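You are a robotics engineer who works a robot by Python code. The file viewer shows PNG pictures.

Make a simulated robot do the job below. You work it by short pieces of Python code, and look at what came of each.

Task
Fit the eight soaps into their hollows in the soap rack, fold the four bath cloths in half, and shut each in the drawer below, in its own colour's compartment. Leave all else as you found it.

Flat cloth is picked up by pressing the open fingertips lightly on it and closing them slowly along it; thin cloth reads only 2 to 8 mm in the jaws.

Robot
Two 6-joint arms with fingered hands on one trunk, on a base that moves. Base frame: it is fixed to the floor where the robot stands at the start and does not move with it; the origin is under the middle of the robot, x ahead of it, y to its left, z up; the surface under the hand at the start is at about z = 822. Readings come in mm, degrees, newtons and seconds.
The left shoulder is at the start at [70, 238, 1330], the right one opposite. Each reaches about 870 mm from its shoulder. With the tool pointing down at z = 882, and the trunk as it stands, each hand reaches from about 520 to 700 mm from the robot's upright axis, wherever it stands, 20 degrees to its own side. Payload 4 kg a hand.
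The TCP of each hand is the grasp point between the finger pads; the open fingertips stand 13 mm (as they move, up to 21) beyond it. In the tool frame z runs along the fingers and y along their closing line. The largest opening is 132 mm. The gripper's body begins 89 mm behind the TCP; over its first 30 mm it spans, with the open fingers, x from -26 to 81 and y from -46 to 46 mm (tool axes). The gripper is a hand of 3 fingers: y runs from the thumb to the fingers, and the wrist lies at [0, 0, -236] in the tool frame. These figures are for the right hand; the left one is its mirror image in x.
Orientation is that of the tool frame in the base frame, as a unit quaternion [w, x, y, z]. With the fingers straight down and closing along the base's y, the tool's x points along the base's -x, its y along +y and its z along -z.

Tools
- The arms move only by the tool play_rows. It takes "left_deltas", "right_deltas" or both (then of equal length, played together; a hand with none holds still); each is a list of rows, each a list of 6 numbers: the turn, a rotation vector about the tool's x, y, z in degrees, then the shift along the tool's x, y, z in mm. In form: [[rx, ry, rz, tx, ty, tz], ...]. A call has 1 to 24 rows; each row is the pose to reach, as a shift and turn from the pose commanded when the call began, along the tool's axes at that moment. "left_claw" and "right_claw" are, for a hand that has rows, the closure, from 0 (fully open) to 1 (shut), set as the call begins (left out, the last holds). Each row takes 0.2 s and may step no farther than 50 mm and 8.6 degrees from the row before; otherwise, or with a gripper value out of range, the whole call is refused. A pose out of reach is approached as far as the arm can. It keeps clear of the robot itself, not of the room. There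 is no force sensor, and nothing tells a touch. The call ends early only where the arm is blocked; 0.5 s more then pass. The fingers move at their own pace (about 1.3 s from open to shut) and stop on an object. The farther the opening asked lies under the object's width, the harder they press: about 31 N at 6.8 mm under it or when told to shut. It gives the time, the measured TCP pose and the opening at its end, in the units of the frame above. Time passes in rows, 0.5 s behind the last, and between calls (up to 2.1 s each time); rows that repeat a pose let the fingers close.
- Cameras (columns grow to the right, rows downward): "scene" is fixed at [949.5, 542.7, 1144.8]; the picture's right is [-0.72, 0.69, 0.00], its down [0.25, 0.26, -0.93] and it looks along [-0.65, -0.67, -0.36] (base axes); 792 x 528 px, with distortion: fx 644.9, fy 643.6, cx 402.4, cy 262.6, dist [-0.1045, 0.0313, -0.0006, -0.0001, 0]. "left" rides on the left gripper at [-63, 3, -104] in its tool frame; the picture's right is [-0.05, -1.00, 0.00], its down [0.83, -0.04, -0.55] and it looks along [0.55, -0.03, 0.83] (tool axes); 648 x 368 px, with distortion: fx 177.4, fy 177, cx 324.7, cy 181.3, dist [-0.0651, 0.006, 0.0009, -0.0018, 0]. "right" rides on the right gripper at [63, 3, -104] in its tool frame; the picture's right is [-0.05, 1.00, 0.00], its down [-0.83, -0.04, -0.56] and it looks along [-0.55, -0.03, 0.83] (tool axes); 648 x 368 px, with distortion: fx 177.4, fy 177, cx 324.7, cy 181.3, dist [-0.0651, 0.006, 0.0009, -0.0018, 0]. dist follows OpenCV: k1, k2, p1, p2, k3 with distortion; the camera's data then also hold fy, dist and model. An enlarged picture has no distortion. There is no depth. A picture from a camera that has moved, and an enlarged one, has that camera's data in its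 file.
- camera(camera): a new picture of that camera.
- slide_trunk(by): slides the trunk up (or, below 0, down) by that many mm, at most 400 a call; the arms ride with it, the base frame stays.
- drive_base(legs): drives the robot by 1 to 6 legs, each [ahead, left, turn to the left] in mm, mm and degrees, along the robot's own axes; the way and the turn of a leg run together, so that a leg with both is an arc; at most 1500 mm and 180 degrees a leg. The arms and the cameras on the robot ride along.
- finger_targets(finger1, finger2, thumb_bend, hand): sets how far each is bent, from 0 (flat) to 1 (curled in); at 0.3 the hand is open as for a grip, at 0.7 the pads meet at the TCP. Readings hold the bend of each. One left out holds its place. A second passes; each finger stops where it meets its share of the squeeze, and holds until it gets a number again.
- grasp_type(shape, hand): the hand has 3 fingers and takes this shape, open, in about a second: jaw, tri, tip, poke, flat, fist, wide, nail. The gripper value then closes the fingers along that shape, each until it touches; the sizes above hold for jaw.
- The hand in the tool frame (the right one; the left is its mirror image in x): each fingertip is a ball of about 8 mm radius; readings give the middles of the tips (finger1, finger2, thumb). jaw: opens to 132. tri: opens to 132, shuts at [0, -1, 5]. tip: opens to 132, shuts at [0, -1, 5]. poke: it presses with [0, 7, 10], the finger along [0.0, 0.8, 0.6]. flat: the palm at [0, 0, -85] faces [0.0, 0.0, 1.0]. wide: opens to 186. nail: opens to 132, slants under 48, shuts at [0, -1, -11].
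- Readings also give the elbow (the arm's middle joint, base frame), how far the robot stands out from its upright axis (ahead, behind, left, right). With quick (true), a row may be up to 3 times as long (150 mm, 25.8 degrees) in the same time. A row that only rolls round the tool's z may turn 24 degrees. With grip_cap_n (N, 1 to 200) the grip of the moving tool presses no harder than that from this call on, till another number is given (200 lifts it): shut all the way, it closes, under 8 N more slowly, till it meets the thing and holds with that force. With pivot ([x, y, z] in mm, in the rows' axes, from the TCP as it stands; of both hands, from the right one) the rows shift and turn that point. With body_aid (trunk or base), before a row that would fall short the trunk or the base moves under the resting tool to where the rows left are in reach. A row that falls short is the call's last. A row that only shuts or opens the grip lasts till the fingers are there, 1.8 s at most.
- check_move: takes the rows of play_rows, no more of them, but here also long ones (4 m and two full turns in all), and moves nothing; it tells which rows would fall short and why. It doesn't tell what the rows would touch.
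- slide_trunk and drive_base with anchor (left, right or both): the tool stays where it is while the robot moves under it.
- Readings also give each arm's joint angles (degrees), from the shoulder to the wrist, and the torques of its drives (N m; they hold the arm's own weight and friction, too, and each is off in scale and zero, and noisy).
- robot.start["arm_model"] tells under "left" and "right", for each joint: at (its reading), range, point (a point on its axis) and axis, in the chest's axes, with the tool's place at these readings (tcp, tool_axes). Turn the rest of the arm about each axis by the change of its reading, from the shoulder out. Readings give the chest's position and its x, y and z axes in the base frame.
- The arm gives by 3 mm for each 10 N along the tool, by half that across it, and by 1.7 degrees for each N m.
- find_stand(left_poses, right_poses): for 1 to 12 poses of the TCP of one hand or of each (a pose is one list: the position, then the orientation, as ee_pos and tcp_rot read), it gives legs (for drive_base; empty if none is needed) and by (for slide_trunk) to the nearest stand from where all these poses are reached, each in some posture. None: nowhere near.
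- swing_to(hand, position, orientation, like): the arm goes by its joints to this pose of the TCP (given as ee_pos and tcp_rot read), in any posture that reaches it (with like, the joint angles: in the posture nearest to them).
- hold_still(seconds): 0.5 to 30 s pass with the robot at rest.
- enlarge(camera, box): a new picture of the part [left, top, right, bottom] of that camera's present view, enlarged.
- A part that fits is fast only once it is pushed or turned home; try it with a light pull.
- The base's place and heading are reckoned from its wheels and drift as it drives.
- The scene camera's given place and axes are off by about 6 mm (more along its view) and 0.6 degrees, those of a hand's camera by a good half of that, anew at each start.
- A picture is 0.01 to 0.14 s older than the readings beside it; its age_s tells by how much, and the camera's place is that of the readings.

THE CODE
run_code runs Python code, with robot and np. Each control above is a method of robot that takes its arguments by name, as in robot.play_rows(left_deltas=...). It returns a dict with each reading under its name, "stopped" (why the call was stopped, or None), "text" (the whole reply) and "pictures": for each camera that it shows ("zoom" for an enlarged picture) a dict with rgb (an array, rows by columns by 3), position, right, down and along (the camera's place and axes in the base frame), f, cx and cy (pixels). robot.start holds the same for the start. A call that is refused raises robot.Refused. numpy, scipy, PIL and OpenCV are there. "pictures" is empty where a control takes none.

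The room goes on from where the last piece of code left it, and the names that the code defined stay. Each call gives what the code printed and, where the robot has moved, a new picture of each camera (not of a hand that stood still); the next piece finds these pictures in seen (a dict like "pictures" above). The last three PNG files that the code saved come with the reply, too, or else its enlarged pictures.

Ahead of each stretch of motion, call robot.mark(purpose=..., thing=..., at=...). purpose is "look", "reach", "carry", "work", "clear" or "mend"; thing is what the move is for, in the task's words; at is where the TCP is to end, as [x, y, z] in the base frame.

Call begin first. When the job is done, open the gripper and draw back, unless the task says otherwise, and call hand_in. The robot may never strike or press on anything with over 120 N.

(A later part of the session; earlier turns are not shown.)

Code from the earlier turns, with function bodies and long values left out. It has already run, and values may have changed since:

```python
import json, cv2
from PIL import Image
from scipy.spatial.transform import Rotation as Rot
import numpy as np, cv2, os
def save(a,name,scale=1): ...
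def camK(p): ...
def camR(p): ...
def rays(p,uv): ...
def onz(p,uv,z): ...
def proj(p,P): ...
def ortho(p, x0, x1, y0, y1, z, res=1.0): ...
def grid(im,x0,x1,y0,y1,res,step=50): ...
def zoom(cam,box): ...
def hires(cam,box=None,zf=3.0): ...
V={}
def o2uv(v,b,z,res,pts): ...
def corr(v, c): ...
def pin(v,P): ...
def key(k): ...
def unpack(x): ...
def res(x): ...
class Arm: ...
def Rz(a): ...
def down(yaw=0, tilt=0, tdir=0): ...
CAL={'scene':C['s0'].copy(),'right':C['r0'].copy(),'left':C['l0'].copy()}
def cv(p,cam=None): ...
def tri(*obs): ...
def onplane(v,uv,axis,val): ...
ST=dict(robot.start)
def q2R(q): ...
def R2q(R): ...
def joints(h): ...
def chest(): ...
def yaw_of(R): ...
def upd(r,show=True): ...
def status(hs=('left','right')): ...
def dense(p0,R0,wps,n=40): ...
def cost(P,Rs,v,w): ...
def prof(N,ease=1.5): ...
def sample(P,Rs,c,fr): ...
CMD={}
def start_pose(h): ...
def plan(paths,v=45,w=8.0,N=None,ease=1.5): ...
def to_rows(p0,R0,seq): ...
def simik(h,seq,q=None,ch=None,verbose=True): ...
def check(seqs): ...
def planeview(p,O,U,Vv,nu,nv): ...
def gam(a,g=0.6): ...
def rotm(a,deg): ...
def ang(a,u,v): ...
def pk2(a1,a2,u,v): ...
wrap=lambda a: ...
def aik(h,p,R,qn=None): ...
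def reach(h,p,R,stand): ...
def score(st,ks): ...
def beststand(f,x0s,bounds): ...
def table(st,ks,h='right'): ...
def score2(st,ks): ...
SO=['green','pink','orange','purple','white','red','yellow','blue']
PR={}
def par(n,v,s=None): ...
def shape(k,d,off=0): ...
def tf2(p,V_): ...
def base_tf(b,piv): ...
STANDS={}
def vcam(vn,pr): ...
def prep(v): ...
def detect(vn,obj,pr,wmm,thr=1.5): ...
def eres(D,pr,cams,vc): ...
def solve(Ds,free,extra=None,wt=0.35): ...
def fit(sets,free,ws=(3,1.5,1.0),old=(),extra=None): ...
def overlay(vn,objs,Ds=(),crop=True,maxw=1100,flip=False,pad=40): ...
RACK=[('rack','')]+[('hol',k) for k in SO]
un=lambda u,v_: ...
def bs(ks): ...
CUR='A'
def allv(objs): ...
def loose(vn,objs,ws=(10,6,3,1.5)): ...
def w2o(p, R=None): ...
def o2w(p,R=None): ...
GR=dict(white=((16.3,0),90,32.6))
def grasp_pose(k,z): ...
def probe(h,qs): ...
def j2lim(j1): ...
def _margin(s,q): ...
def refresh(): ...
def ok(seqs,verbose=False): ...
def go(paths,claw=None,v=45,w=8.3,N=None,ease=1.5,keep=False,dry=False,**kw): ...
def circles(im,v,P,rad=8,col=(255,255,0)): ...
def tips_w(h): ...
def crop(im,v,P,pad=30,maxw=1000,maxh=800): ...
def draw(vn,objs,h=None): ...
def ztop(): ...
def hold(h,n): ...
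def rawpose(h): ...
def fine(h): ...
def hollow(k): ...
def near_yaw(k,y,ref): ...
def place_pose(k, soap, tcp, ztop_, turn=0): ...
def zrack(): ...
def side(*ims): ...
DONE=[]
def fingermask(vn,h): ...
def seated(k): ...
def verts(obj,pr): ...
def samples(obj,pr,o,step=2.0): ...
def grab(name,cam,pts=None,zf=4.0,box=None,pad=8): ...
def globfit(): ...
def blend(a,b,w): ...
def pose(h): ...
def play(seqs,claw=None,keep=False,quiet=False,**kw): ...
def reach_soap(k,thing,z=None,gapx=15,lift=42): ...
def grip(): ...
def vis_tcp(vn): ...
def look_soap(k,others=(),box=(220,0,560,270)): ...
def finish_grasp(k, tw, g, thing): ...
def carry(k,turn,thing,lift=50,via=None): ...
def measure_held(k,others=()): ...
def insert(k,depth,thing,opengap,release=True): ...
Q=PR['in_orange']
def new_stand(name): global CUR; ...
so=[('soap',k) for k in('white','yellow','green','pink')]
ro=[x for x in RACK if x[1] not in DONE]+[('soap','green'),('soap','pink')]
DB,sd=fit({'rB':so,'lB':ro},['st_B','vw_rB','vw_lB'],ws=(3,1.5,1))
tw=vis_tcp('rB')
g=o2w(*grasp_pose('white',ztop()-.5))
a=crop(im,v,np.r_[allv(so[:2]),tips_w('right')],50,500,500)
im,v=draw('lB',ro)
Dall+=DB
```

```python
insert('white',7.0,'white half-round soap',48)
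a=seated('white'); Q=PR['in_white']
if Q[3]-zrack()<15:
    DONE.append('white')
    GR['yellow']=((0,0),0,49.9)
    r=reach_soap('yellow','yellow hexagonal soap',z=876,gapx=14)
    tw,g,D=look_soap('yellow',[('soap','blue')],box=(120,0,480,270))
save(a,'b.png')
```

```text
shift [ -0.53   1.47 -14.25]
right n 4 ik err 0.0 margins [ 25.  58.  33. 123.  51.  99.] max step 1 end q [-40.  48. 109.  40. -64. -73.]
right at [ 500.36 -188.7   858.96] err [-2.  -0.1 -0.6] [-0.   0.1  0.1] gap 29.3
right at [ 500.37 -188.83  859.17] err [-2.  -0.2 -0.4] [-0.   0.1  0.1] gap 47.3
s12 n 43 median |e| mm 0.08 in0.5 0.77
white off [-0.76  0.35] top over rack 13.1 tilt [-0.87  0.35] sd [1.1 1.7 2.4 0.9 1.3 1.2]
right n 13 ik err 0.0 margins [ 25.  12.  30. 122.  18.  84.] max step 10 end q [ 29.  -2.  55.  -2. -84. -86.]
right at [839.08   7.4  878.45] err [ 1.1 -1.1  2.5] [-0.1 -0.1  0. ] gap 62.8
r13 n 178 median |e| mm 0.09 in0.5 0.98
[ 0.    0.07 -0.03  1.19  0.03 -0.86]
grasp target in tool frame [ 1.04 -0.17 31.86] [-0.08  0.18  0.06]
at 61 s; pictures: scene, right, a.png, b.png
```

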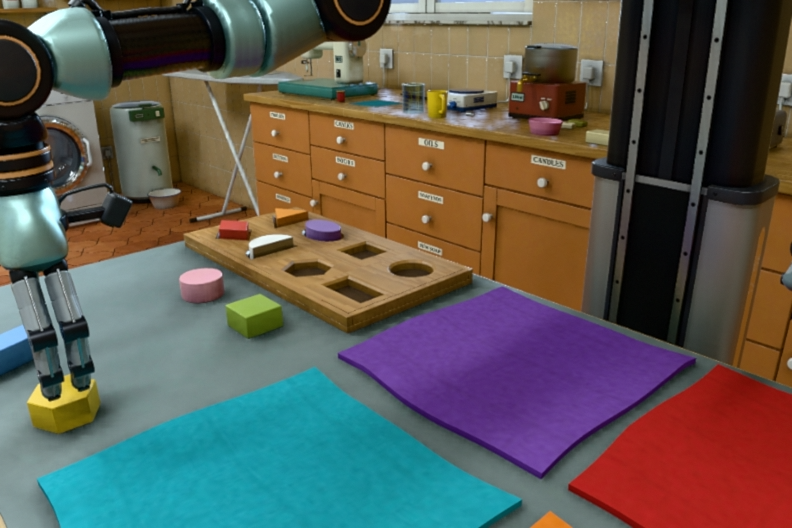

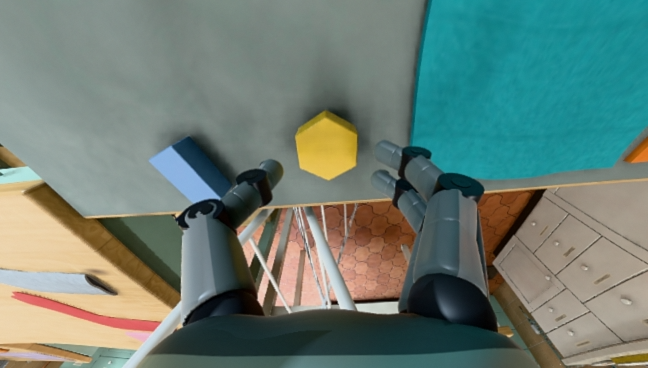

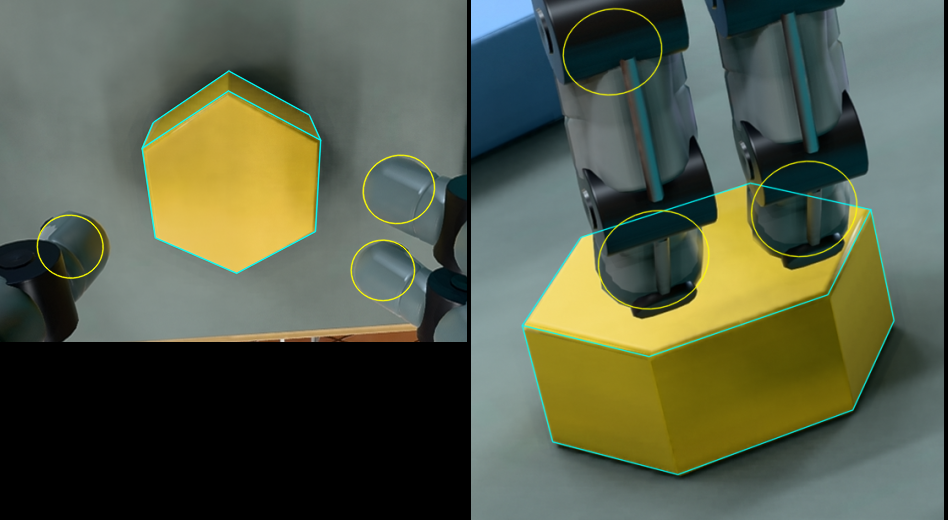

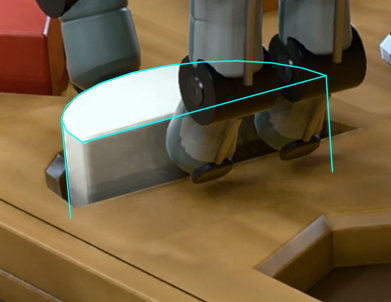

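```python
finish_grasp('yellow',tw,g,'yellow hexagonal soap')
if 45<ST['right_finger_gap']<52:
    r=carry('yellow',33,'yellow hexagonal soap',lift=48)
    rn=measure_held('yellow',[('soap','pink'),('soap','green')])
```

```text
right n 3 ik err 0.0 margins [ 95.  12.  45. 162.  32.  86.] max step 5 end q [ 30.  -2.  47.  -1. -78. -86.]
right at [834.92   7.69 846.24] err [-2.6 -0.1  0.9] [0.2 0.1 0.1] gap 62.8
right at [834.74   7.81 846.05] err [-2.8 -0.   0.7] [0.2 0.1 0.1] gap 46.1
[[12.3, 31.7, 4.3], [-12.2, 31.2, 5.2], [0.1, -31.9, 3.9]]
right n 11 ik err 0.0 margins [ 30.  11.  23. 143.  18.  65.] max step 13 end q [ -36.   26.  119.   21.  -81. -107.]
right at [500.85 -92.39 875.92] err [-2.7 -0.6  1.5] [-0.  -0.2 -0.2] gap 45.5
r14 n 345 median |e| mm 0.13 in0.5 0.78
[-0.02  0.11 -0.03  0.57  0.7   0.28]
r14 n 91 median |e| mm 0.08 in0.5 0.95
s14 n 105 median |e| mm 0.10 in0.5 0.90
held [504.38 -92.23  29.2  877.11  -0.45  -0.04] pred [501.89 -93.26  29.17 876.03   0.     0.  ] sd [0.2 0.2 1.1 0.1 0.5 0.5]
off hollow [-0.16  0.93] yaw -0.1 bottom over rack 11.2
at 67 s; pictures: scene, right, a.png
```

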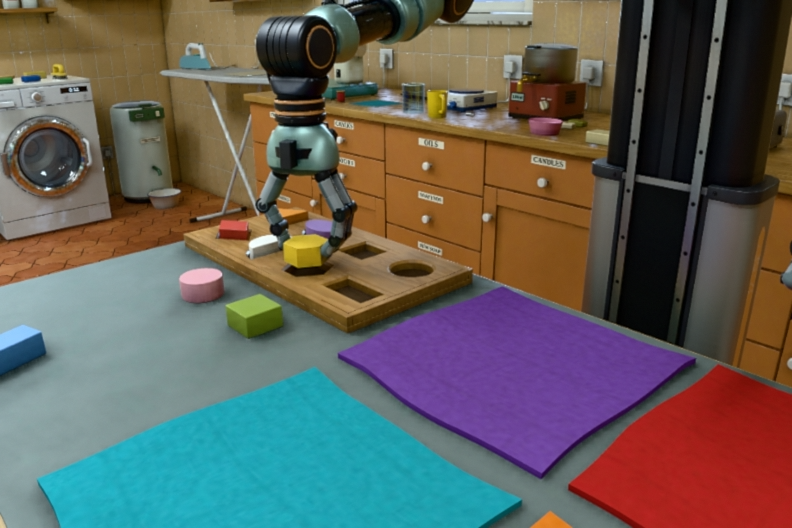

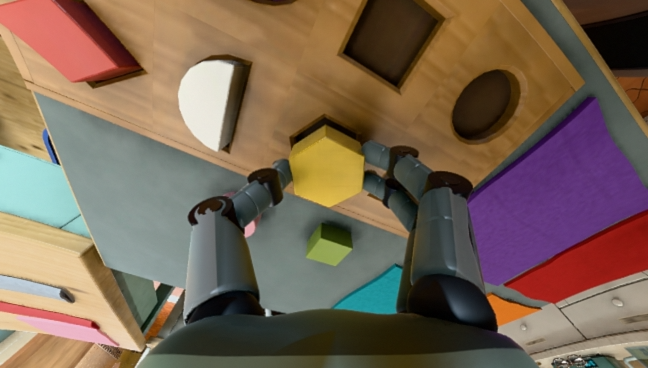

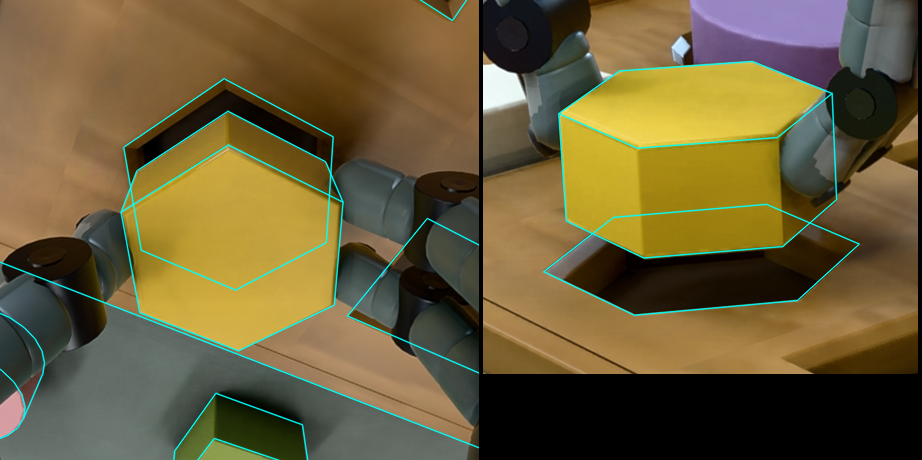

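```python
insert('yellow',7.0,'yellow hexagonal soap',62)
a=seated('yellow'); Q=PR['in_yellow']
if Q[3]-zrack()<15:
    DONE.append('yellow')
    GR['blue']=((0,0),0,33.7)
    r=reach_soap('blue','blue rectangular soap',z=876,gapx=15)
    tw,g,D=look_soap('blue',[],box=(220,40,440,260))
save(a,'b.png')
```

```text
shift [  0.17  -0.92 -18.17]
right n 4 ik err 0.0 margins [ 30.  34.  25. 143.  35.  63.] max step 1 end q [ -35.   24.  116.   20.  -78. -109.]
right at [501.56 -94.17 855.83] err [-0.8 -1.2 -1.2] [0.1 0.3 0.3] gap 45.4
right at [501.65 -94.2  855.77] err [-0.7 -1.2 -1.2] [0.1 0.3 0.3] gap 61.5
s15 n 76 median |e| mm 0.07 in0.5 0.95
yellow off [-0.34  0.03] top over rack 13.5 tilt [-0.26  0.3 ] sd [1.1 1.6 1.9 0.7 0.6 0.6]
right n 12 ik err 0.0 margins [ 30.  27.  24. 139.  20.  54.] max step 13 end q [  36.   12.   41.   10.  -78. -118.]
right at [ 855.1  -129.18  876.93] err [1.4 1.1 0.9] [ 0.2 -0.4  0.2] gap 49.4
r16 n 115 median |e| mm 0.10 in0.5 1.00
[-0.03  0.01 -0.    0.11  0.37  0.17]
grasp target in tool frame [ 1.94 -1.06 30.68] [-0.06  0.45  0.22]
at 72 s; pictures: scene, right, a.png, b.png
```

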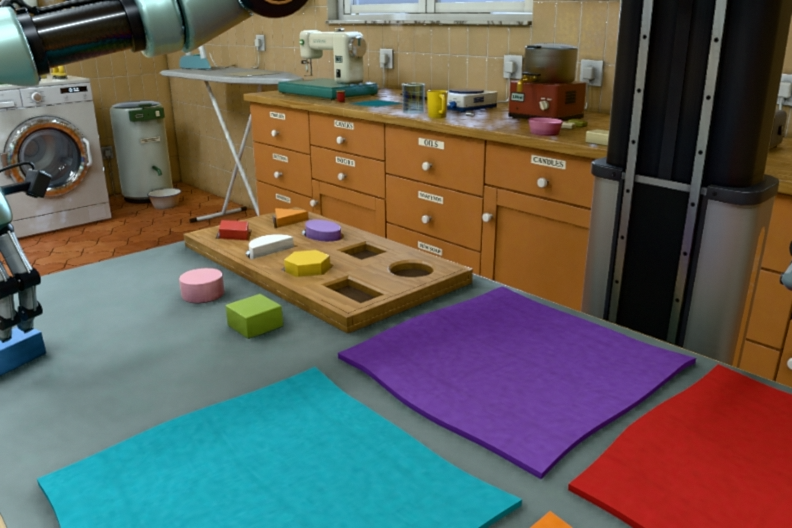

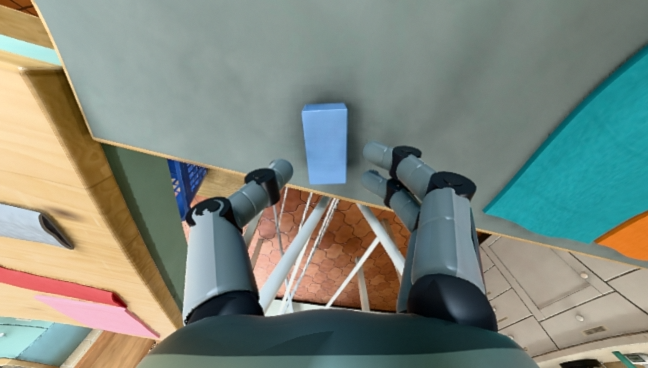

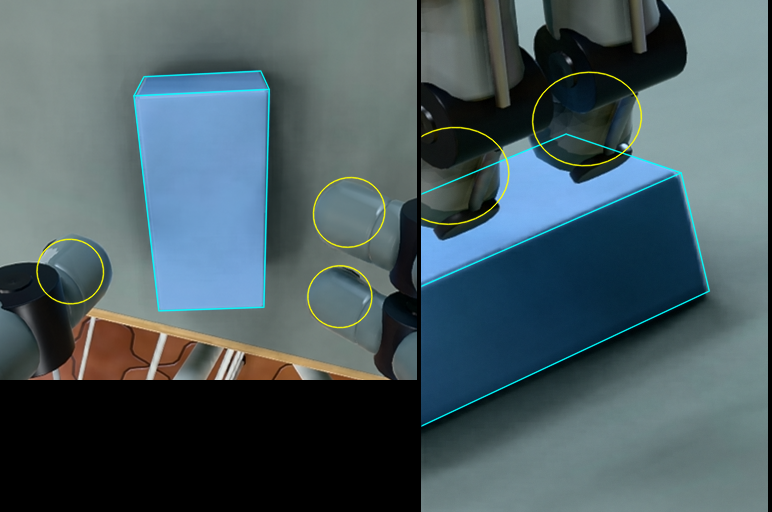

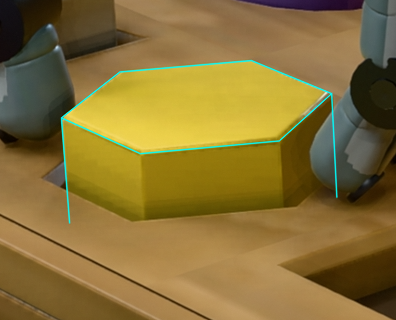

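```python
finish_grasp('blue',tw,g,'blue rectangular soap')
if 28<ST['right_finger_gap']<36:
    r=carry('blue',-109,'blue rectangular soap',lift=48)
    rn=measure_held('blue',[('soap','pink'),('soap','green')])
```

```text
right n 3 ik err 0.0 margins [103.  30.  25. 154.  38.  53.] max step 7 end q [  41.   12.   27.    9.  -69. -119.]
right at [ 853.52 -131.71  845.77] err [ 0.5 -0.4 -0. ] [-0.1  0.  -0.1] gap 49.4
right at [ 852.68 -132.29  845.1 ] err [-0.4 -1.  -0.7] [-0.2  0.1 -0.2] gap 31.2
[[11.7, 24.1, 5.3], [-11.7, 23.5, 4.9], [0.5, -22.9, 4.1]]
right n 16 ik err 0.0 margins [ 32.   7.  22. 152.  18.  54.] max step 15 end q [-34.  -3. 121.  -3. -87.  -1.]
right at [505.17   2.6  873.88] err [ 0.1  0.7 -0.6] [ 0.1  0.2 -0.1] gap 31.5
r17 n 186 median |e| mm 0.10 in0.5 0.90
[ 0.01  0.12 -0.09  0.66 -0.26 -0.21]
r17 n 97 median |e| mm 0.08 in0.5 0.97
s17 n 140 median |e| mm 0.10 in0.5 0.88
held [507.43   1.21 -90.64 875.84  -0.32   1.23] pred [506.93   2.07 -90.71 874.08   0.     0.  ] sd [0.2 0.2 0.4 0.2 0.3 0.7]
off hollow [1.76 0.22] yaw 0.0 bottom over rack 9.9
at 79 s; pictures: scene, right, a.png
```

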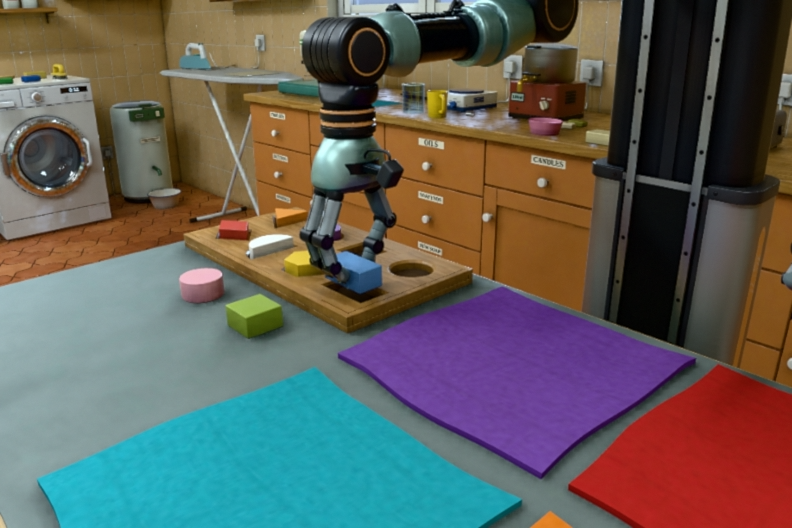

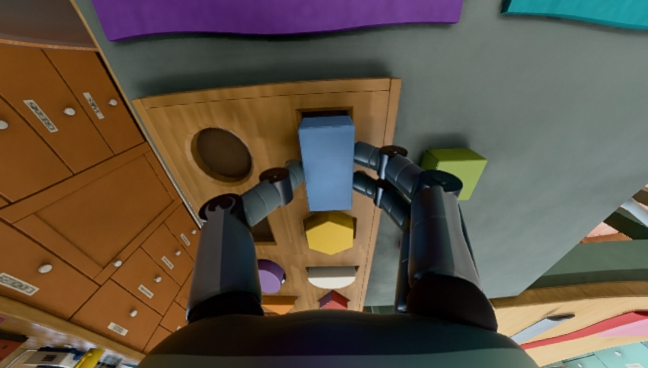

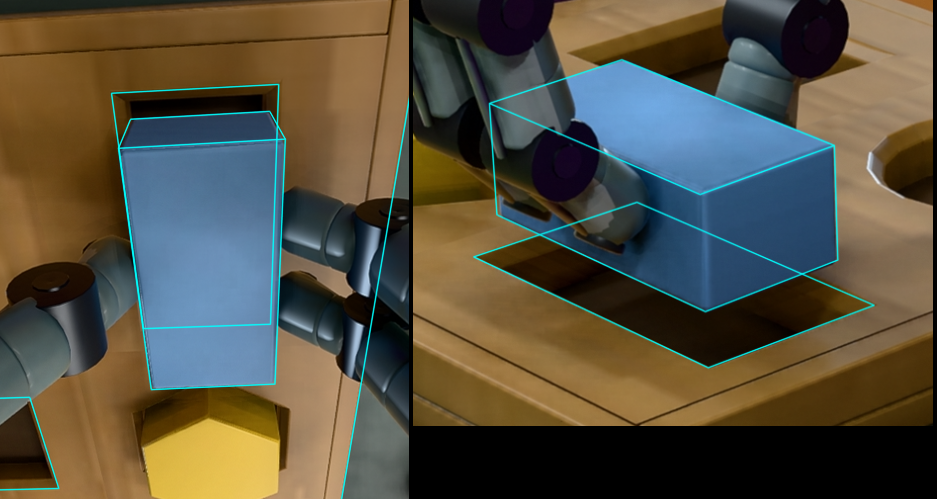

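```python
insert('blue',6.5,'blue rectangular soap',58)
a=seated('blue'); Q=PR['in_blue']
if Q[3]-zrack()<15:
    DONE.append('blue')
    GR['green']=((0,0),-90,44.8)
    r=reach_soap('green','green square soap',z=876,gapx=14)
    tw,g,D=look_soap('green',[('soap','pink')],box=(220,40,440,260))
save(a,'b.png')
```

```text
shift [ -1.74  -0.22 -16.41]
right n 4 ik err 0.0 margins [ 31.   7.  23. 162.  29. 171.] max step 1 end q [-34.  -3. 118.  -2. -83.  -1.]
right at [503.96   2.43 858.03] err [0.6 0.4 0.3] [-0.2  0.1 -0.1] gap 31.5
right at [503.8    2.6  858.27] err [0.4 0.6 0.5] [-0.2  0.1 -0.1] gap 57.0
s18 n 90 median |e| mm 0.05 in0.5 0.90
blue off [-0.31  0.1 ] top over rack 13.3 tilt [-0.23  0.5 ] sd [1.3 1.5 1.1 0.8 0.5 0.7]
right n 6 ik err 0.0 margins [ 31.   6.  21. 159.  19. 170.] max step 7 end q [-13.   5. 107.   5. -94.   2.]
right at [622.45 -29.42 877.15] err [-0.1 -0.3  1.1] [ 0.   0.  -0.1] gap 58.1
r19 n 185 median |e| mm 0.10 in0.5 0.95
[-0.02  0.05 -0.03  0.28  0.25 -0.67]
grasp target in tool frame [-0.43 -0.84 30.63] [-0.14  0.    0.05]
at 84 s; pictures: scene, right, a.png, b.png
```

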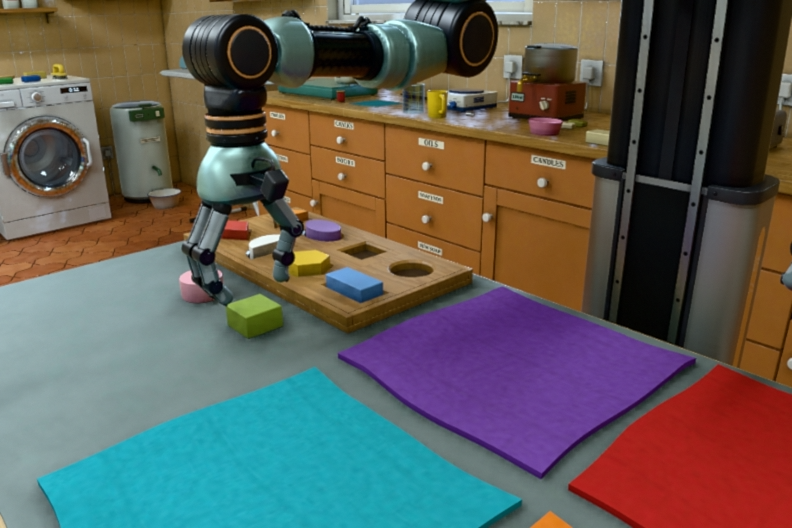

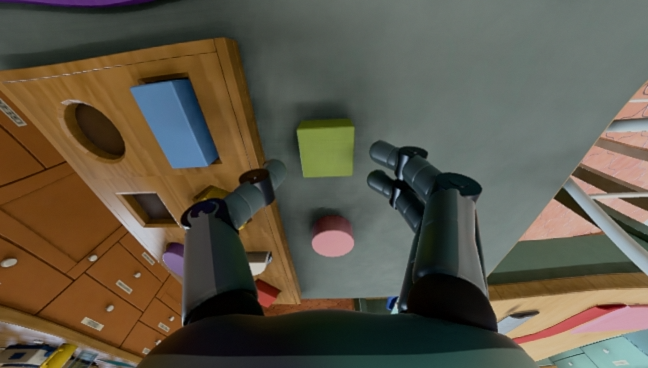

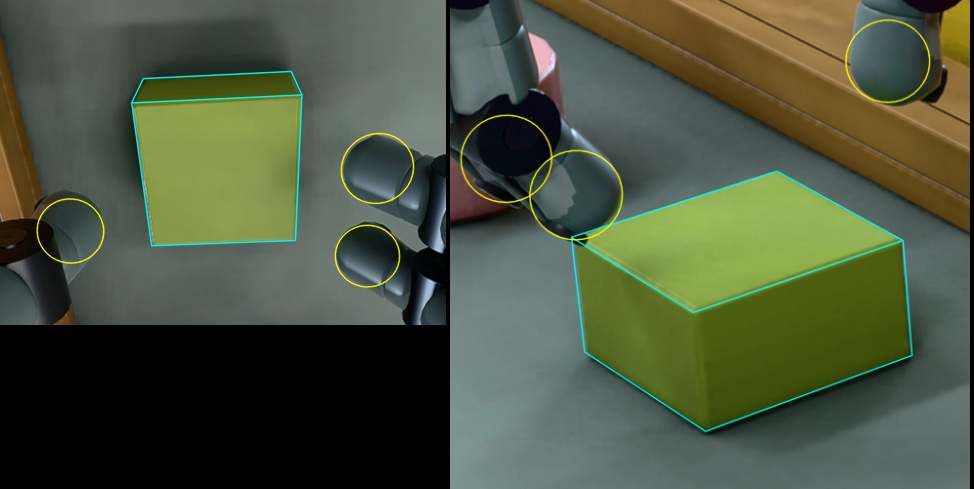

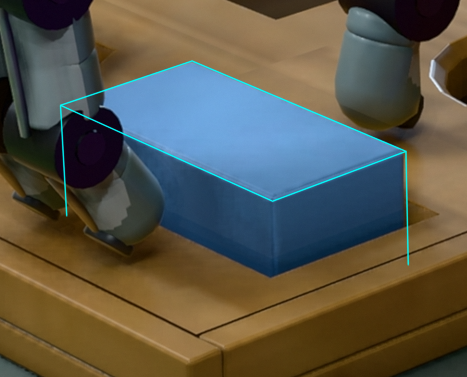

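```python
for pp in[(410,-93,876),(440,-85,894),(411,2,876),(440,-20,894)]: print(reach('right',pp,down(-91),(279,229,0,109)))
finish_grasp('green',tw,g,'green square soap')
if 40<ST['right_finger_gap']<47:
    r=carry('green',0,'green square soap',lift=47)
    rn=measure_held('green',[('soap','pink')])
```

```text
(array([-55.85,  32.17, 125.79,  18.99, -67.02,  20.79]), np.float64(10.154833206085058))
(array([-50.99,  31.49, 128.39,  20.02, -74.18,  20.72]), np.float64(15.010143397796782))
(array([-53.04,  -3.71, 127.98,  -2.37, -75.08,  -1.35]), np.float64(7.792141702615169))
(array([-48.5 ,   5.06, 130.24,   3.35, -81.82,   4.31]), np.float64(13.757382699455434))
right n 3 ik err 0.0 margins [ 53.  15.  39. 160.  23. 170.] max step 3 end q [-13.   4. 101.   4. -88.   2.]
right at [623.08 -29.08 845.45] err [ 1.4  0.6 -0.5] [0.  0.2 0.1] gap 58.1
right at [623.11 -28.98 845.45] err [ 1.4  0.7 -0.5] [0.  0.1 0. ] gap 40.8
[[12.9, 28.5, 4.9], [-12.7, 27.5, 5.1], [0.1, -28.7, 4.5]]
right n 8 ik err 0.0 margins [ 11.  15.  16. 145.  20. 152.] max step 8 end q [-55.  31. 125.  19. -68.  19.]
right at [409.51 -90.95 873.42] err [-0.7  0.6 -1. ] [ 0.1 -0.1 -0.1] gap 39.7
r20 n 172 median |e| mm 0.12 in0.5 0.97
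[ 0.04 -0.03 -0.08  0.26 -0.55 -0.26]
r20 n 95 median |e| mm 0.10 in0.5 1.00
s20 n 117 median |e| mm 0.13 in0.5 0.91
held [410.59 -92.82  -0.74 873.79  -0.34   0.97] pred [410.57 -90.79  -0.69 873.69   0.     0.  ] sd [0.2 0.2 0.7 0.2 0.4 0.6]
off hollow [ 0.17 -0.74] yaw -0.1 bottom over rack 7.8
at 89 s; pictures: scene, right, a.png
```

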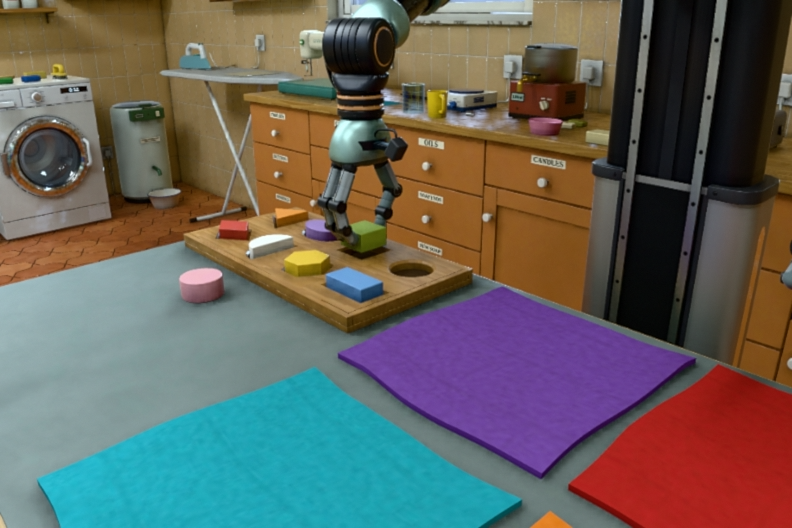

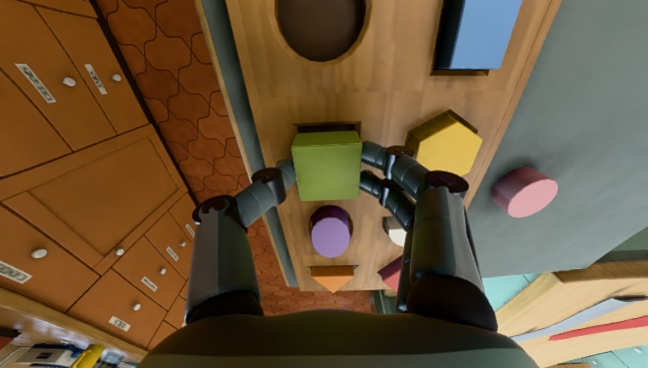

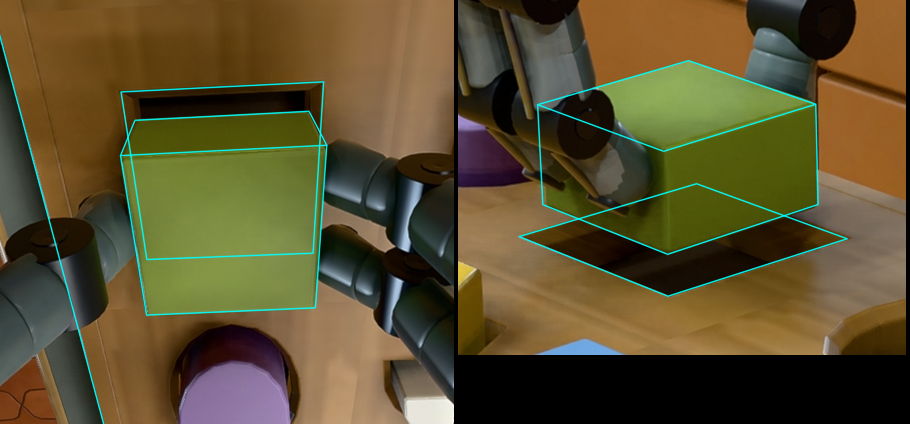

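```python
insert('green',7.0,'green square soap',57)
a=seated('green'); Q=PR['in_green']
if Q[3]-zrack()<15:
    DONE.append('green'); PR['pos_pink'][2]=0
    GR['pink']=((-1.1,0),-90.7,51)
    r=reach_soap('pink','pink round soap',z=876,gapx=13)
    tw,g,D=look_soap('pink',[],box=(220,40,440,260))
save(a,'b.png')
```

```text
shift [ -0.18   0.74 -14.84]
right n 4 ik err 0.0 margins [ 11.  39.  19. 146.  48. 153.] max step 1 end q [-53.  28. 122.  18. -66.  16.]
right at [410.07 -89.39 858.56] err [ 0.4  1.1 -0.5] [ 0.2  0.3 -0.2] gap 39.7
right at [409.97 -89.3  858.76] err [ 0.3  1.2 -0.3] [ 0.2  0.3 -0.1] gap 56.0
s21 n 75 median |e| mm 0.08 in0.5 0.92
green off [-0.56  0.39] top over rack 13.2 tilt [-0.49  0.18] sd [1.3 1.5 1.6 0.7 0.6 0.7]
right n 8 ik err 0.0 margins [ 11.  40.  16. 133.  28. 149.] max step 8 end q [-14.  29. 101.  28. -86.   6.]
right at [ 624.   -149.51  876.35] err [ 1.3 -0.2  0.4] [-0.2 -0.1 -0.2] gap 63.4
r22 n 71 median |e| mm 0.10 in0.5 1.00
[ 0.07  0.07  0.01  0.88 -0.87 -0.14]
grasp target in tool frame [-0.14 -2.16 29.78] [ 0.18  0.12 -0.12]
at 94 s; pictures: scene, right, a.png, b.png
```

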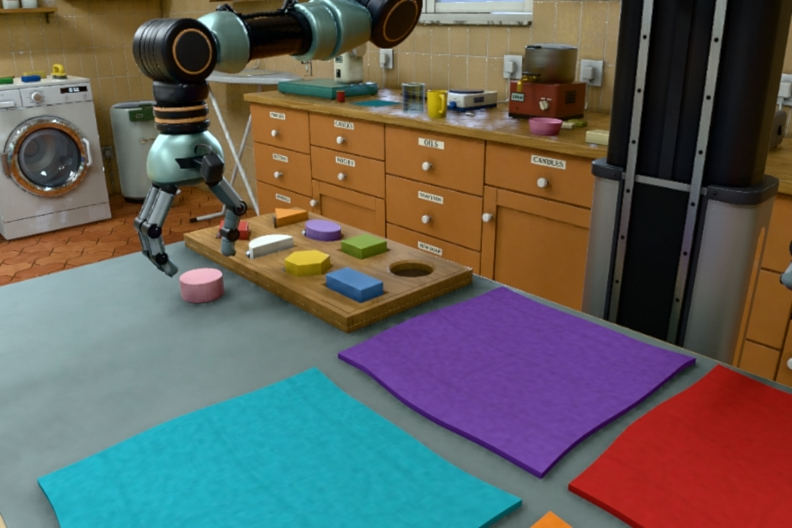

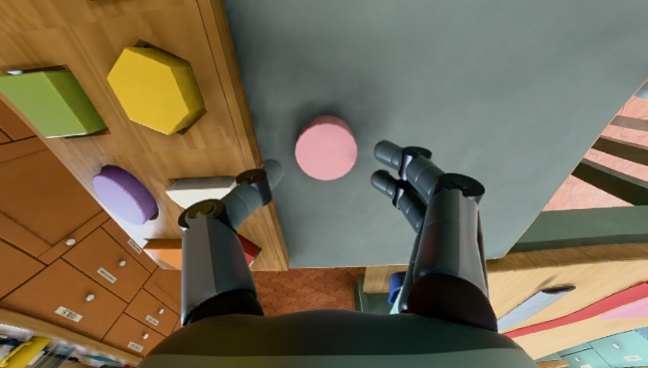

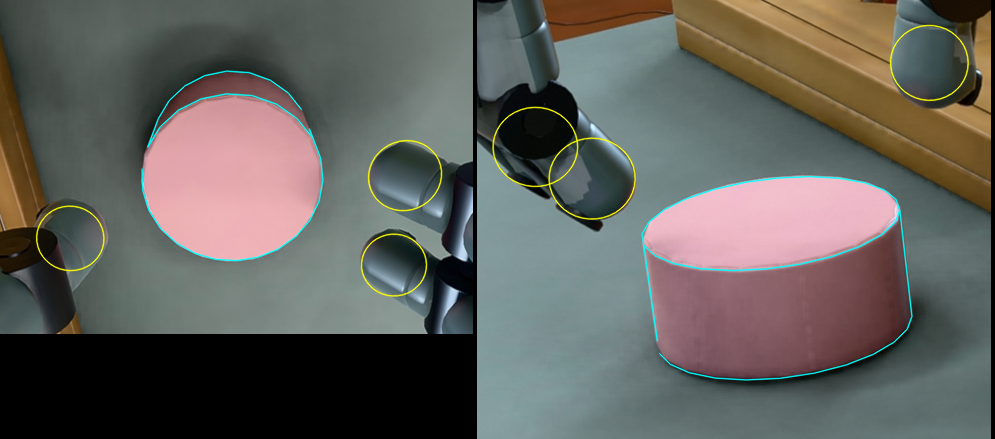

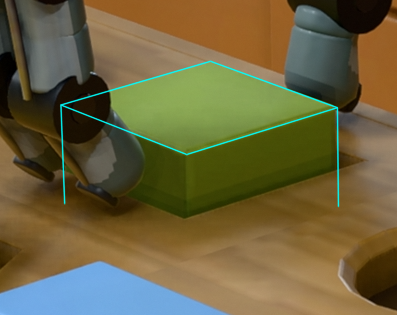

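```python
finish_grasp('pink',tw,g,'pink round soap')
if 44<ST['right_finger_gap']<53:
    r=carry('pink',0,'pink round soap',lift=47)
    rn=measure_held('pink')
```

```text
right n 3 ik err 0.0 margins [ 52.  37.  44. 136.  30. 167.] max step 3 end q [-13.  26.  96.  26. -82.   3.]
right at [ 620.82 -149.01  847.72] err [-0.4  0.6  1.3] [0.1 0.2 0.4] gap 63.4
right at [ 620.5  -150.36  847.18] err [-0.7 -0.8  0.8] [0.1 0.2 0.4] gap 45.0
[[11.7, 31.4, 5.4], [-12.2, 30.1, 4.9], [-0.8, -32.0, 4.6]]
right n 9 ik err 0.0 margins [ 14.   7.  14. 136.  27. 159.] max step 8 end q [-52.  -4. 128.  -3. -76.  -2.]
right at [409.22   2.85 875.15] err [-0.7 -0.   0.7] [-0.1  0.1 -0. ] gap 44.7
r23 n 55 median |e| mm 0.07 in0.5 0.95
[-0.01 -0.02 -0.01 -0.44  0.31 -0.42]
r23 n 63 median |e| mm 0.22 in0.5 0.95
s23 n 72 median |e| mm 0.27 in0.5 0.71
held [411.07   2.88  -0.04 876.18  -0.88   0.5 ] pred [411.24   2.01  -0.04 876.14   0.     0.  ] sd [0.3 0.3 0.  0.3 0.7 0.8]
off hollow [-0.51  0.57] yaw -0.0 bottom over rack 10.2
at 99 s; pictures: scene, right, a.png
```

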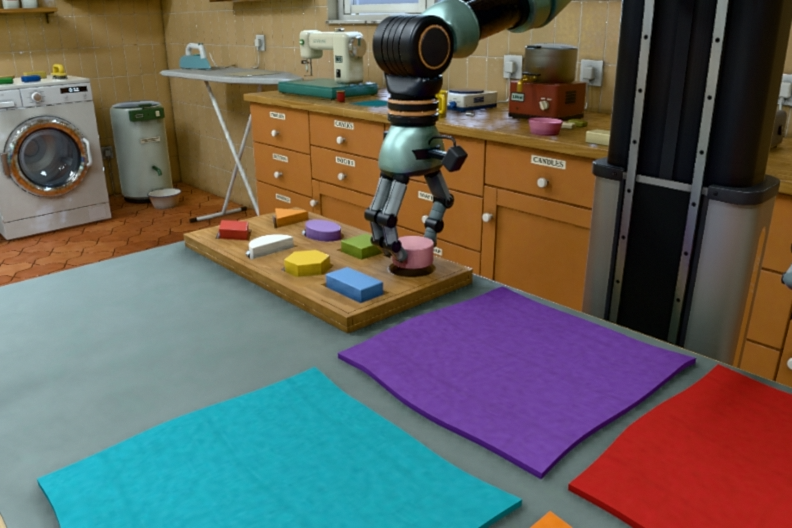

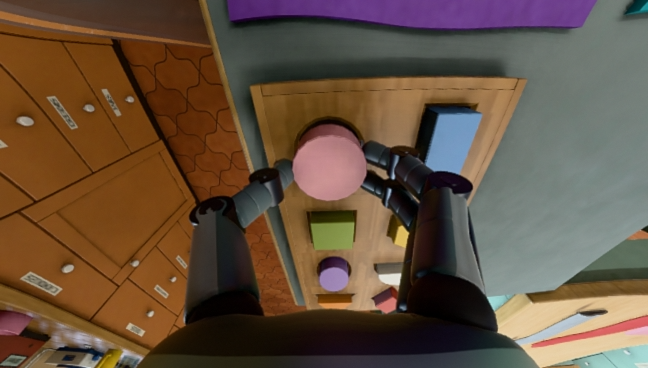

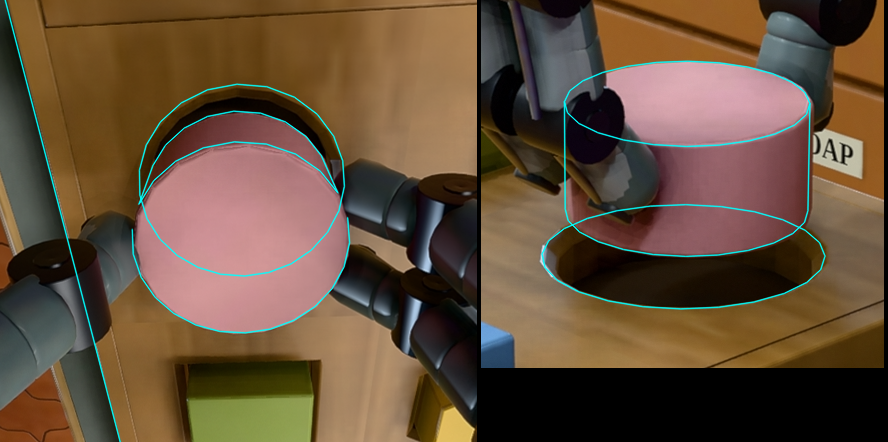

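```python
insert('pink',7.0,'pink round soap',62)
a=seated('pink'); DONE.append('pink')
grab('sR','scene',allv(RACK),6.0)
tops=[('top',k,'in_'+k) for k in SO]
old=PR['rack'].copy(); Dr,sd=fit({'sR':[('rack','')]},['rack'],ws=(2,1)); print('rack moved',PR['rack']-old)
Dh,sd=fit({'sR':tops},['in_'+k for k in SO],ws=(1.5,1))
for k in SO: Q=PR['in_'+k]; print(k,(Q[:2]-hollow(k)[0]).round(1),'top %.1f'%(Q[3]-zrack()),Q[4:].round(1))
save(crop(V['sR']['rgb'],vcam('sR',PR),allv(RACK),40,1100),'a.png')
```

```text
shift [  0.52  -0.56 -17.25]
right n 4 ik err 0.0 margins [ 14.   8.  17. 162.  40. 170.] max step 1 end q [-51.  -3. 124.  -1. -73.  -1.]
right at [409.41   2.12 857.89] err [-0.7 -0.2  0.3] [-0.1  0.1 -0. ] gap 44.7
right at [409.5    2.02 858.29] err [-0.6 -0.3  0.7] [-0.1  0.   0. ] gap 61.7
s24 n 48 median |e| mm 0.08 in0.5 0.85
pink off [ 0.27 -0.33] top over rack 13.5 tilt [-0.54  0.43] sd [1.4 1.4 0.  0.8 0.9 1. ]
sR n 282 median |e| mm 0.04 in0.5 0.94
rack moved [0.27 0.09 0.01]
sR n 525 median |e| mm 0.07 in0.5 0.95
green [-0.7  0.2] top 13.1 [-0.3  0.5]
pink [ 0.  -0.4] top 13.5 [-0.6  0.4]
orange [-0.9  0.2] top 13.3 [-0.6  1.1]
purple [-1.3 -0. ] top 13.3 [-0.5  0.8]
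white [-1.1  0.3] top 13.1 [-0.8  0.6]
red [-0.6 -0.1] top 13.3 [-0.3  1. ]
yellow [-0.6 -0. ] top 13.5 [-0.2  0.3]
blue [-0.5 -0. ] top 13.3 [-0.2  0.7]
at 101 s; pictures: scene, right, a.png
```

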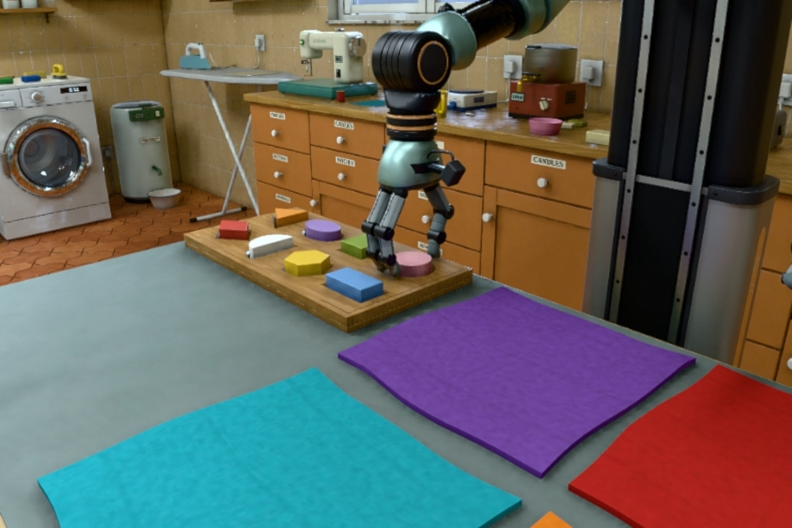

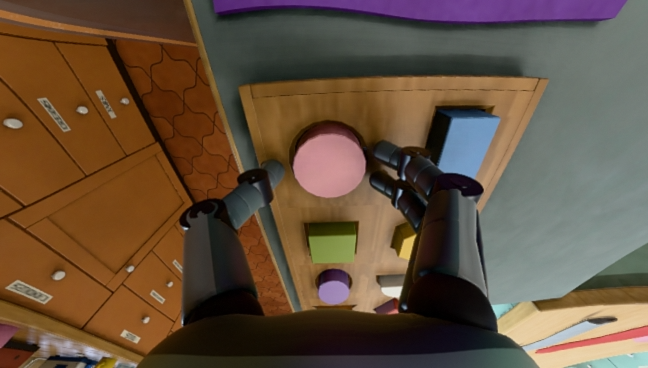

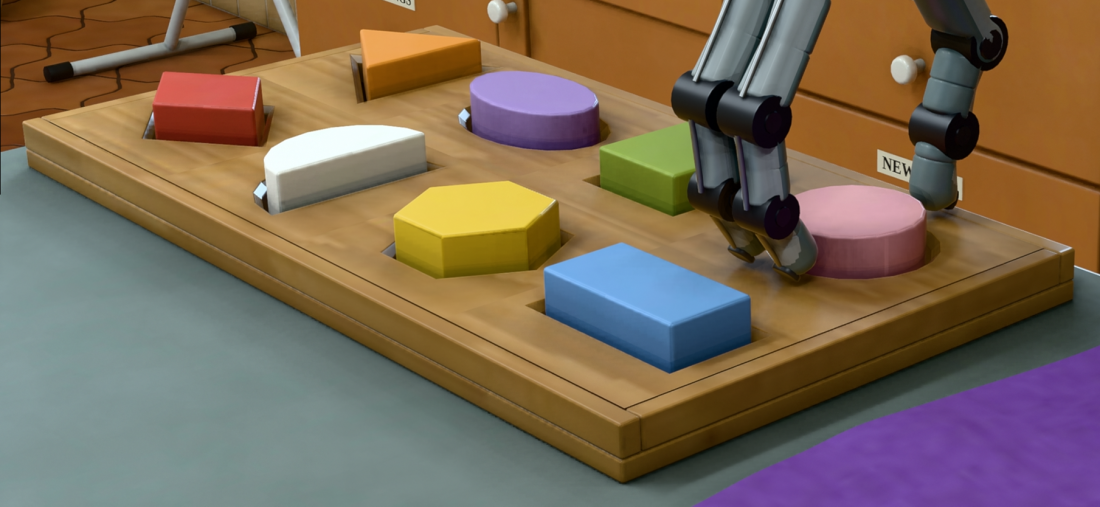

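```python
import glob
fs=sorted(glob.glob('*')); print(len(fs),[f for f in fs if 'zoom' not in f][:80])
f=[f for f in fs if 'right' in f and f[0].isdigit()]
if f: print(Image.open(f[0]).info)
grab('lC','left',box=(0,0,648,368),zf=3.0); PR['vw_lC']=PR['vw_lB'].copy()
v=vcam('lC',PR); b=(310,960,40,680)
save(grid(ortho(v,*b,827.5,0.7),*b,0.7),'a.png')
b=(-200,1600,200,1900)
save(grid(ortho(v,*b,0,2.5),*b,2.5,200),'b.png')
```

```text
9 ['a.png', 'b.png', 'c.png', 'now.json', 'o_left.png', 'o_right.png', 'o_scene.png', 'pics', 'printed.txt']
at 101 s; pictures: a.png, b.png
```

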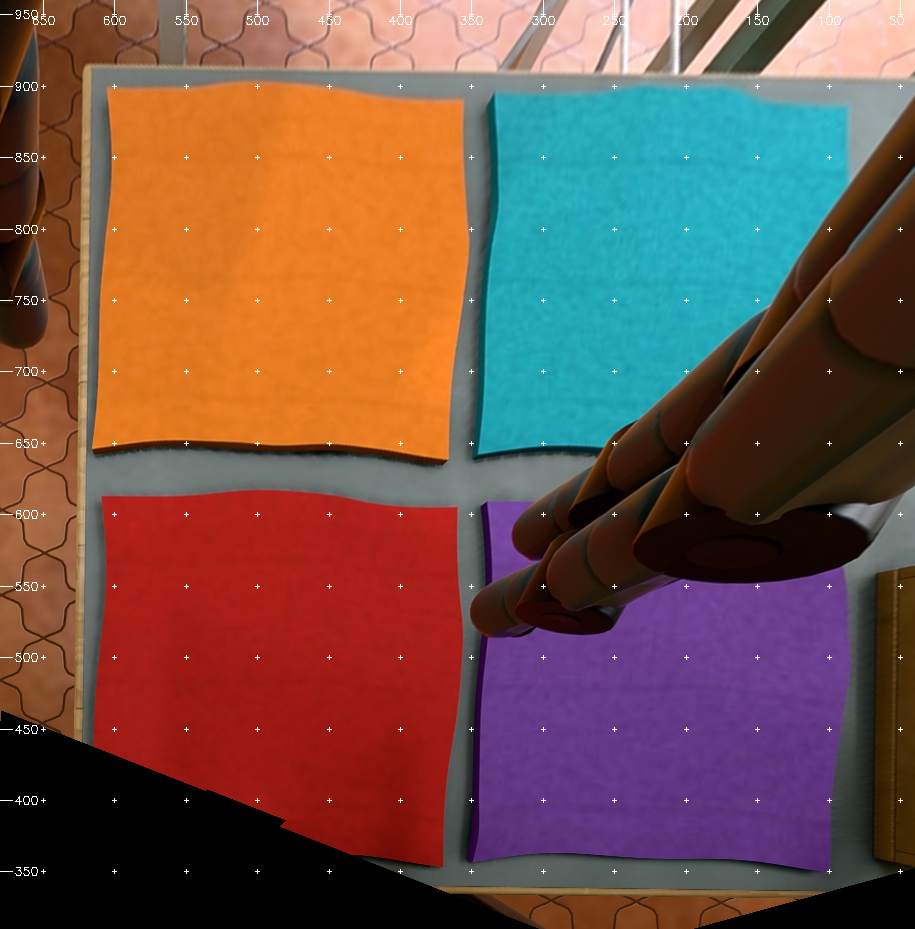

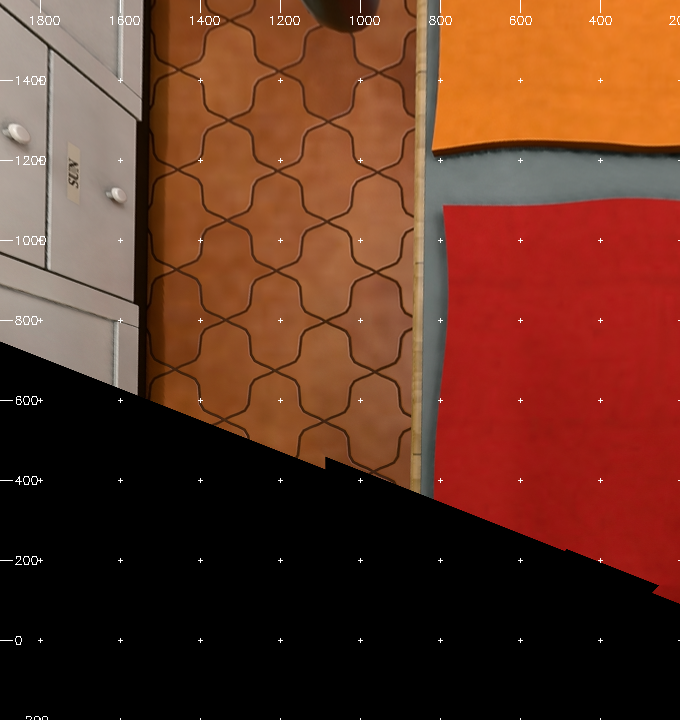

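```python
fs=sorted(glob.glob('pics/*')); f=[x for x in fs if 'zoom' not in x]; print(len(fs),[x[5:] for x in f if 'right' in x][:60])
print(Image.open([x for x in f if 'right' in x][1]).info)
z=zoom('left',(150,230,420,368)); save(z['rgb'][::-1,::-1],'a.png',1.5)
```

```text
808 ['000_right.json', '000_right.png', '001_right.json', '001_right.png', '066_right.json', '066_right.png', '069_right.json', '069_right.png', '086_right.json', '086_right.png', '094_right.json', '094_right.png', '105_right.json', '105_right.png', '119_right.json', '119_right.png', '123_right.json', '123_right.png', '139_right.json', '139_right.png', '140_right.json', '140_right.png', '143_right.json', '143_right.png', '144_right.json', '144_right.png', '155_right.json', '155_right.png', '157_right.json', '157_right.png', '160_right.json', '160_right.png', '169_right.json', '169_right.png', '170_right.json', '170_right.png', '181_right.json', '181_right.png', '183_right.json', '183_right.png', '186_right.json', '186_right.png', '195_right.json', '195_right.png', '198_right.json', '198_right.png', '200_right.json', '200_right.png', '205_right.json', '205_right.png', '214_right.json', '214_right.png', '217_right.json', '217_right.png', '219_right.json', '219_right.png', '222_right.json', '222_right.png', '231_right.json', '231_right.png']
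{}
at 101 s; pictures: a.png
```

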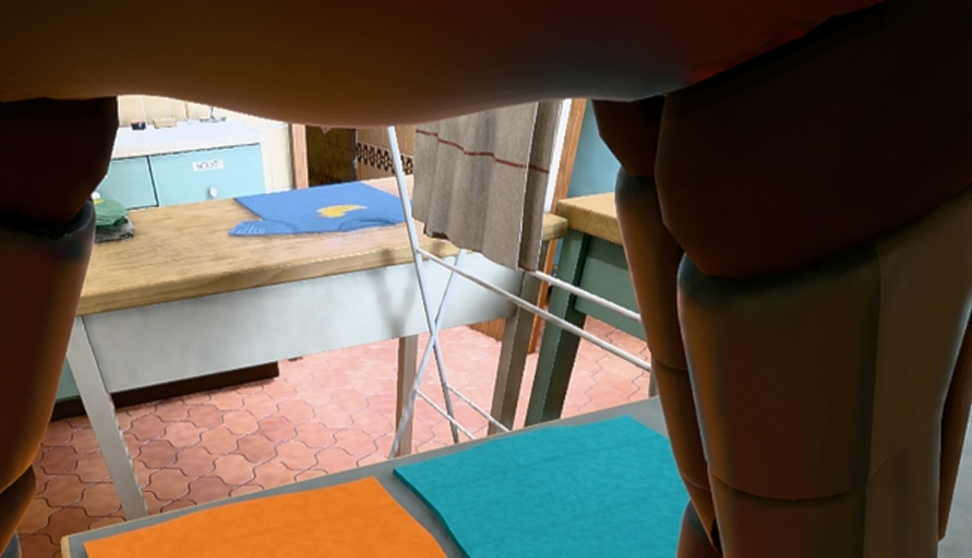

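```python
def load(n):
    j=json.load(open(n[:-4]+'.json')); d={k:(np.array(v) if isinstance(v,list) else v) for k,v in j.items()}; d['rgb']=np.array(Image.open(n).convert('RGB')); return d
L=[(x,load(x)) for x in f if x.endswith('right.png')]
print(list(L[0][1]))
far=[(x,d) for x,d in L if d['position'][0]>740]
u={}
for x,d in far: u.setdefault(tuple((d['position']/15).round()),(x,d))
for x,d in u.values(): print(x,d['position'],d['along'])
U=list(u.values())
```

```text
['position', 'right', 'down', 'along', 'f', 'cx', 'cy', 'fy', 'dist', 'model', 'age_s', 'rgb']
pics/086_right.png [ 764.8   89.8 1142. ] [ 0.55 -0.03 -0.83]
pics/105_right.png [ 756.5   83.4 1133.4] [ 0.55 -0.05 -0.83]
pics/169_right.png [ 810.5 -164.4  952.6] [-0.39 -0.38 -0.83]
pics/181_right.png [ 806.8 -165.   949.6] [-0.4  -0.38 -0.83]
pics/287_right.png [776.1  14.  981.1] [ 0.56 -0.06 -0.83]
pics/300_right.png [772.7  13.  949.9] [ 0.55 -0.05 -0.83]
pics/324_right.png [ 793.1 -146.4  980.3] [ 0.54  0.15 -0.83]
pics/334_right.png [ 793.3 -149.5  949.1] [ 0.53  0.15 -0.83]
at 101 s; pictures: none, as the robot has not moved
```

```python
for c in CAL: CAL[c]=PR['cam_'+c].copy()
A1=cv(load('pics/086_right.png'),'right'); A2=cv(load('pics/287_right.png'),'right'); A3=cv(load('pics/324_right.png'),'right')
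def rect(v,O,U_,V_,nu,nv):
    uu,vv=np.meshgrid(np.arange(nu),np.arange(nv)); P=np.array(O,float)+uu.reshape(-1,1)*np.array(U_,float)+vv.reshape(-1,1)*np.array(V_,float)
    uv=proj(v,P); Pc=(P-v['position'])@camR(v); uv[(Pc[:,2]<1)|(np.hypot(Pc[:,0],Pc[:,1])/np.abs(Pc[:,2])>2.9)]=-100
    return cv2.remap(v['rgb'],uv[:,0].reshape(nv,nu).astype(np.float32),uv[:,1].reshape(nv,nu).astype(np.float32),cv2.INTER_CUBIC)
def plane(v,uv): r=rays(v,uv); n=np.cross(r[0],r[1]); n/=np.linalg.norm(n); return n,n@v['position']
for name,pl_ in [('left bar',[plane(A1,[(281,166),(316,305)]),plane(A2,[(310,210),(347,305)]),plane(A3,[(362,207),(402,270)])]),('right bar',[plane(A1,[(180,224),(10,345)]),plane(A3,[(325,200),(265,305)]),plane(A2,[(266,212),(150,340)])])]:
    N=np.array([p[0] for p in pl_]); d=np.array([p[1] for p in pl_])
    for z_ in(800,950,1100,1250):
        s=np.linalg.lstsq(N[:,:2],d-N[:,2]*z_,rcond=None); print(name,z_,s[0],(N[:,:2]@s[0]+N[:,2]*z_-d).round(1))
save(np.concatenate([rect(v,(975,450,1200),(0,-2,0),(0,0,-2),450,250) for v in(A1,A2)],1),'a.png')
```

```text
left bar 800 [970.69 -22.7 ] [ 1.5 -1.7  0.2]
left bar 950 [969.83  27.71] [ 1.4 -1.5  0.2]
left bar 1100 [968.97  78.11] [ 1.2 -1.4  0.2]
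left bar 1250 [968.11 128.51] [ 1.1 -1.2  0.2]
right bar 800 [ 970.74 -112.51] [ 4.3  1.5 -5.3]
right bar 950 [ 960.15 -160.8 ] [ 4.4  1.5 -5.6]
right bar 1100 [ 949.55 -209.09] [ 4.6  1.6 -5.8]
right bar 1250 [ 938.96 -257.39] [ 4.8  1.7 -6. ]
at 101 s; pictures: a.png
```

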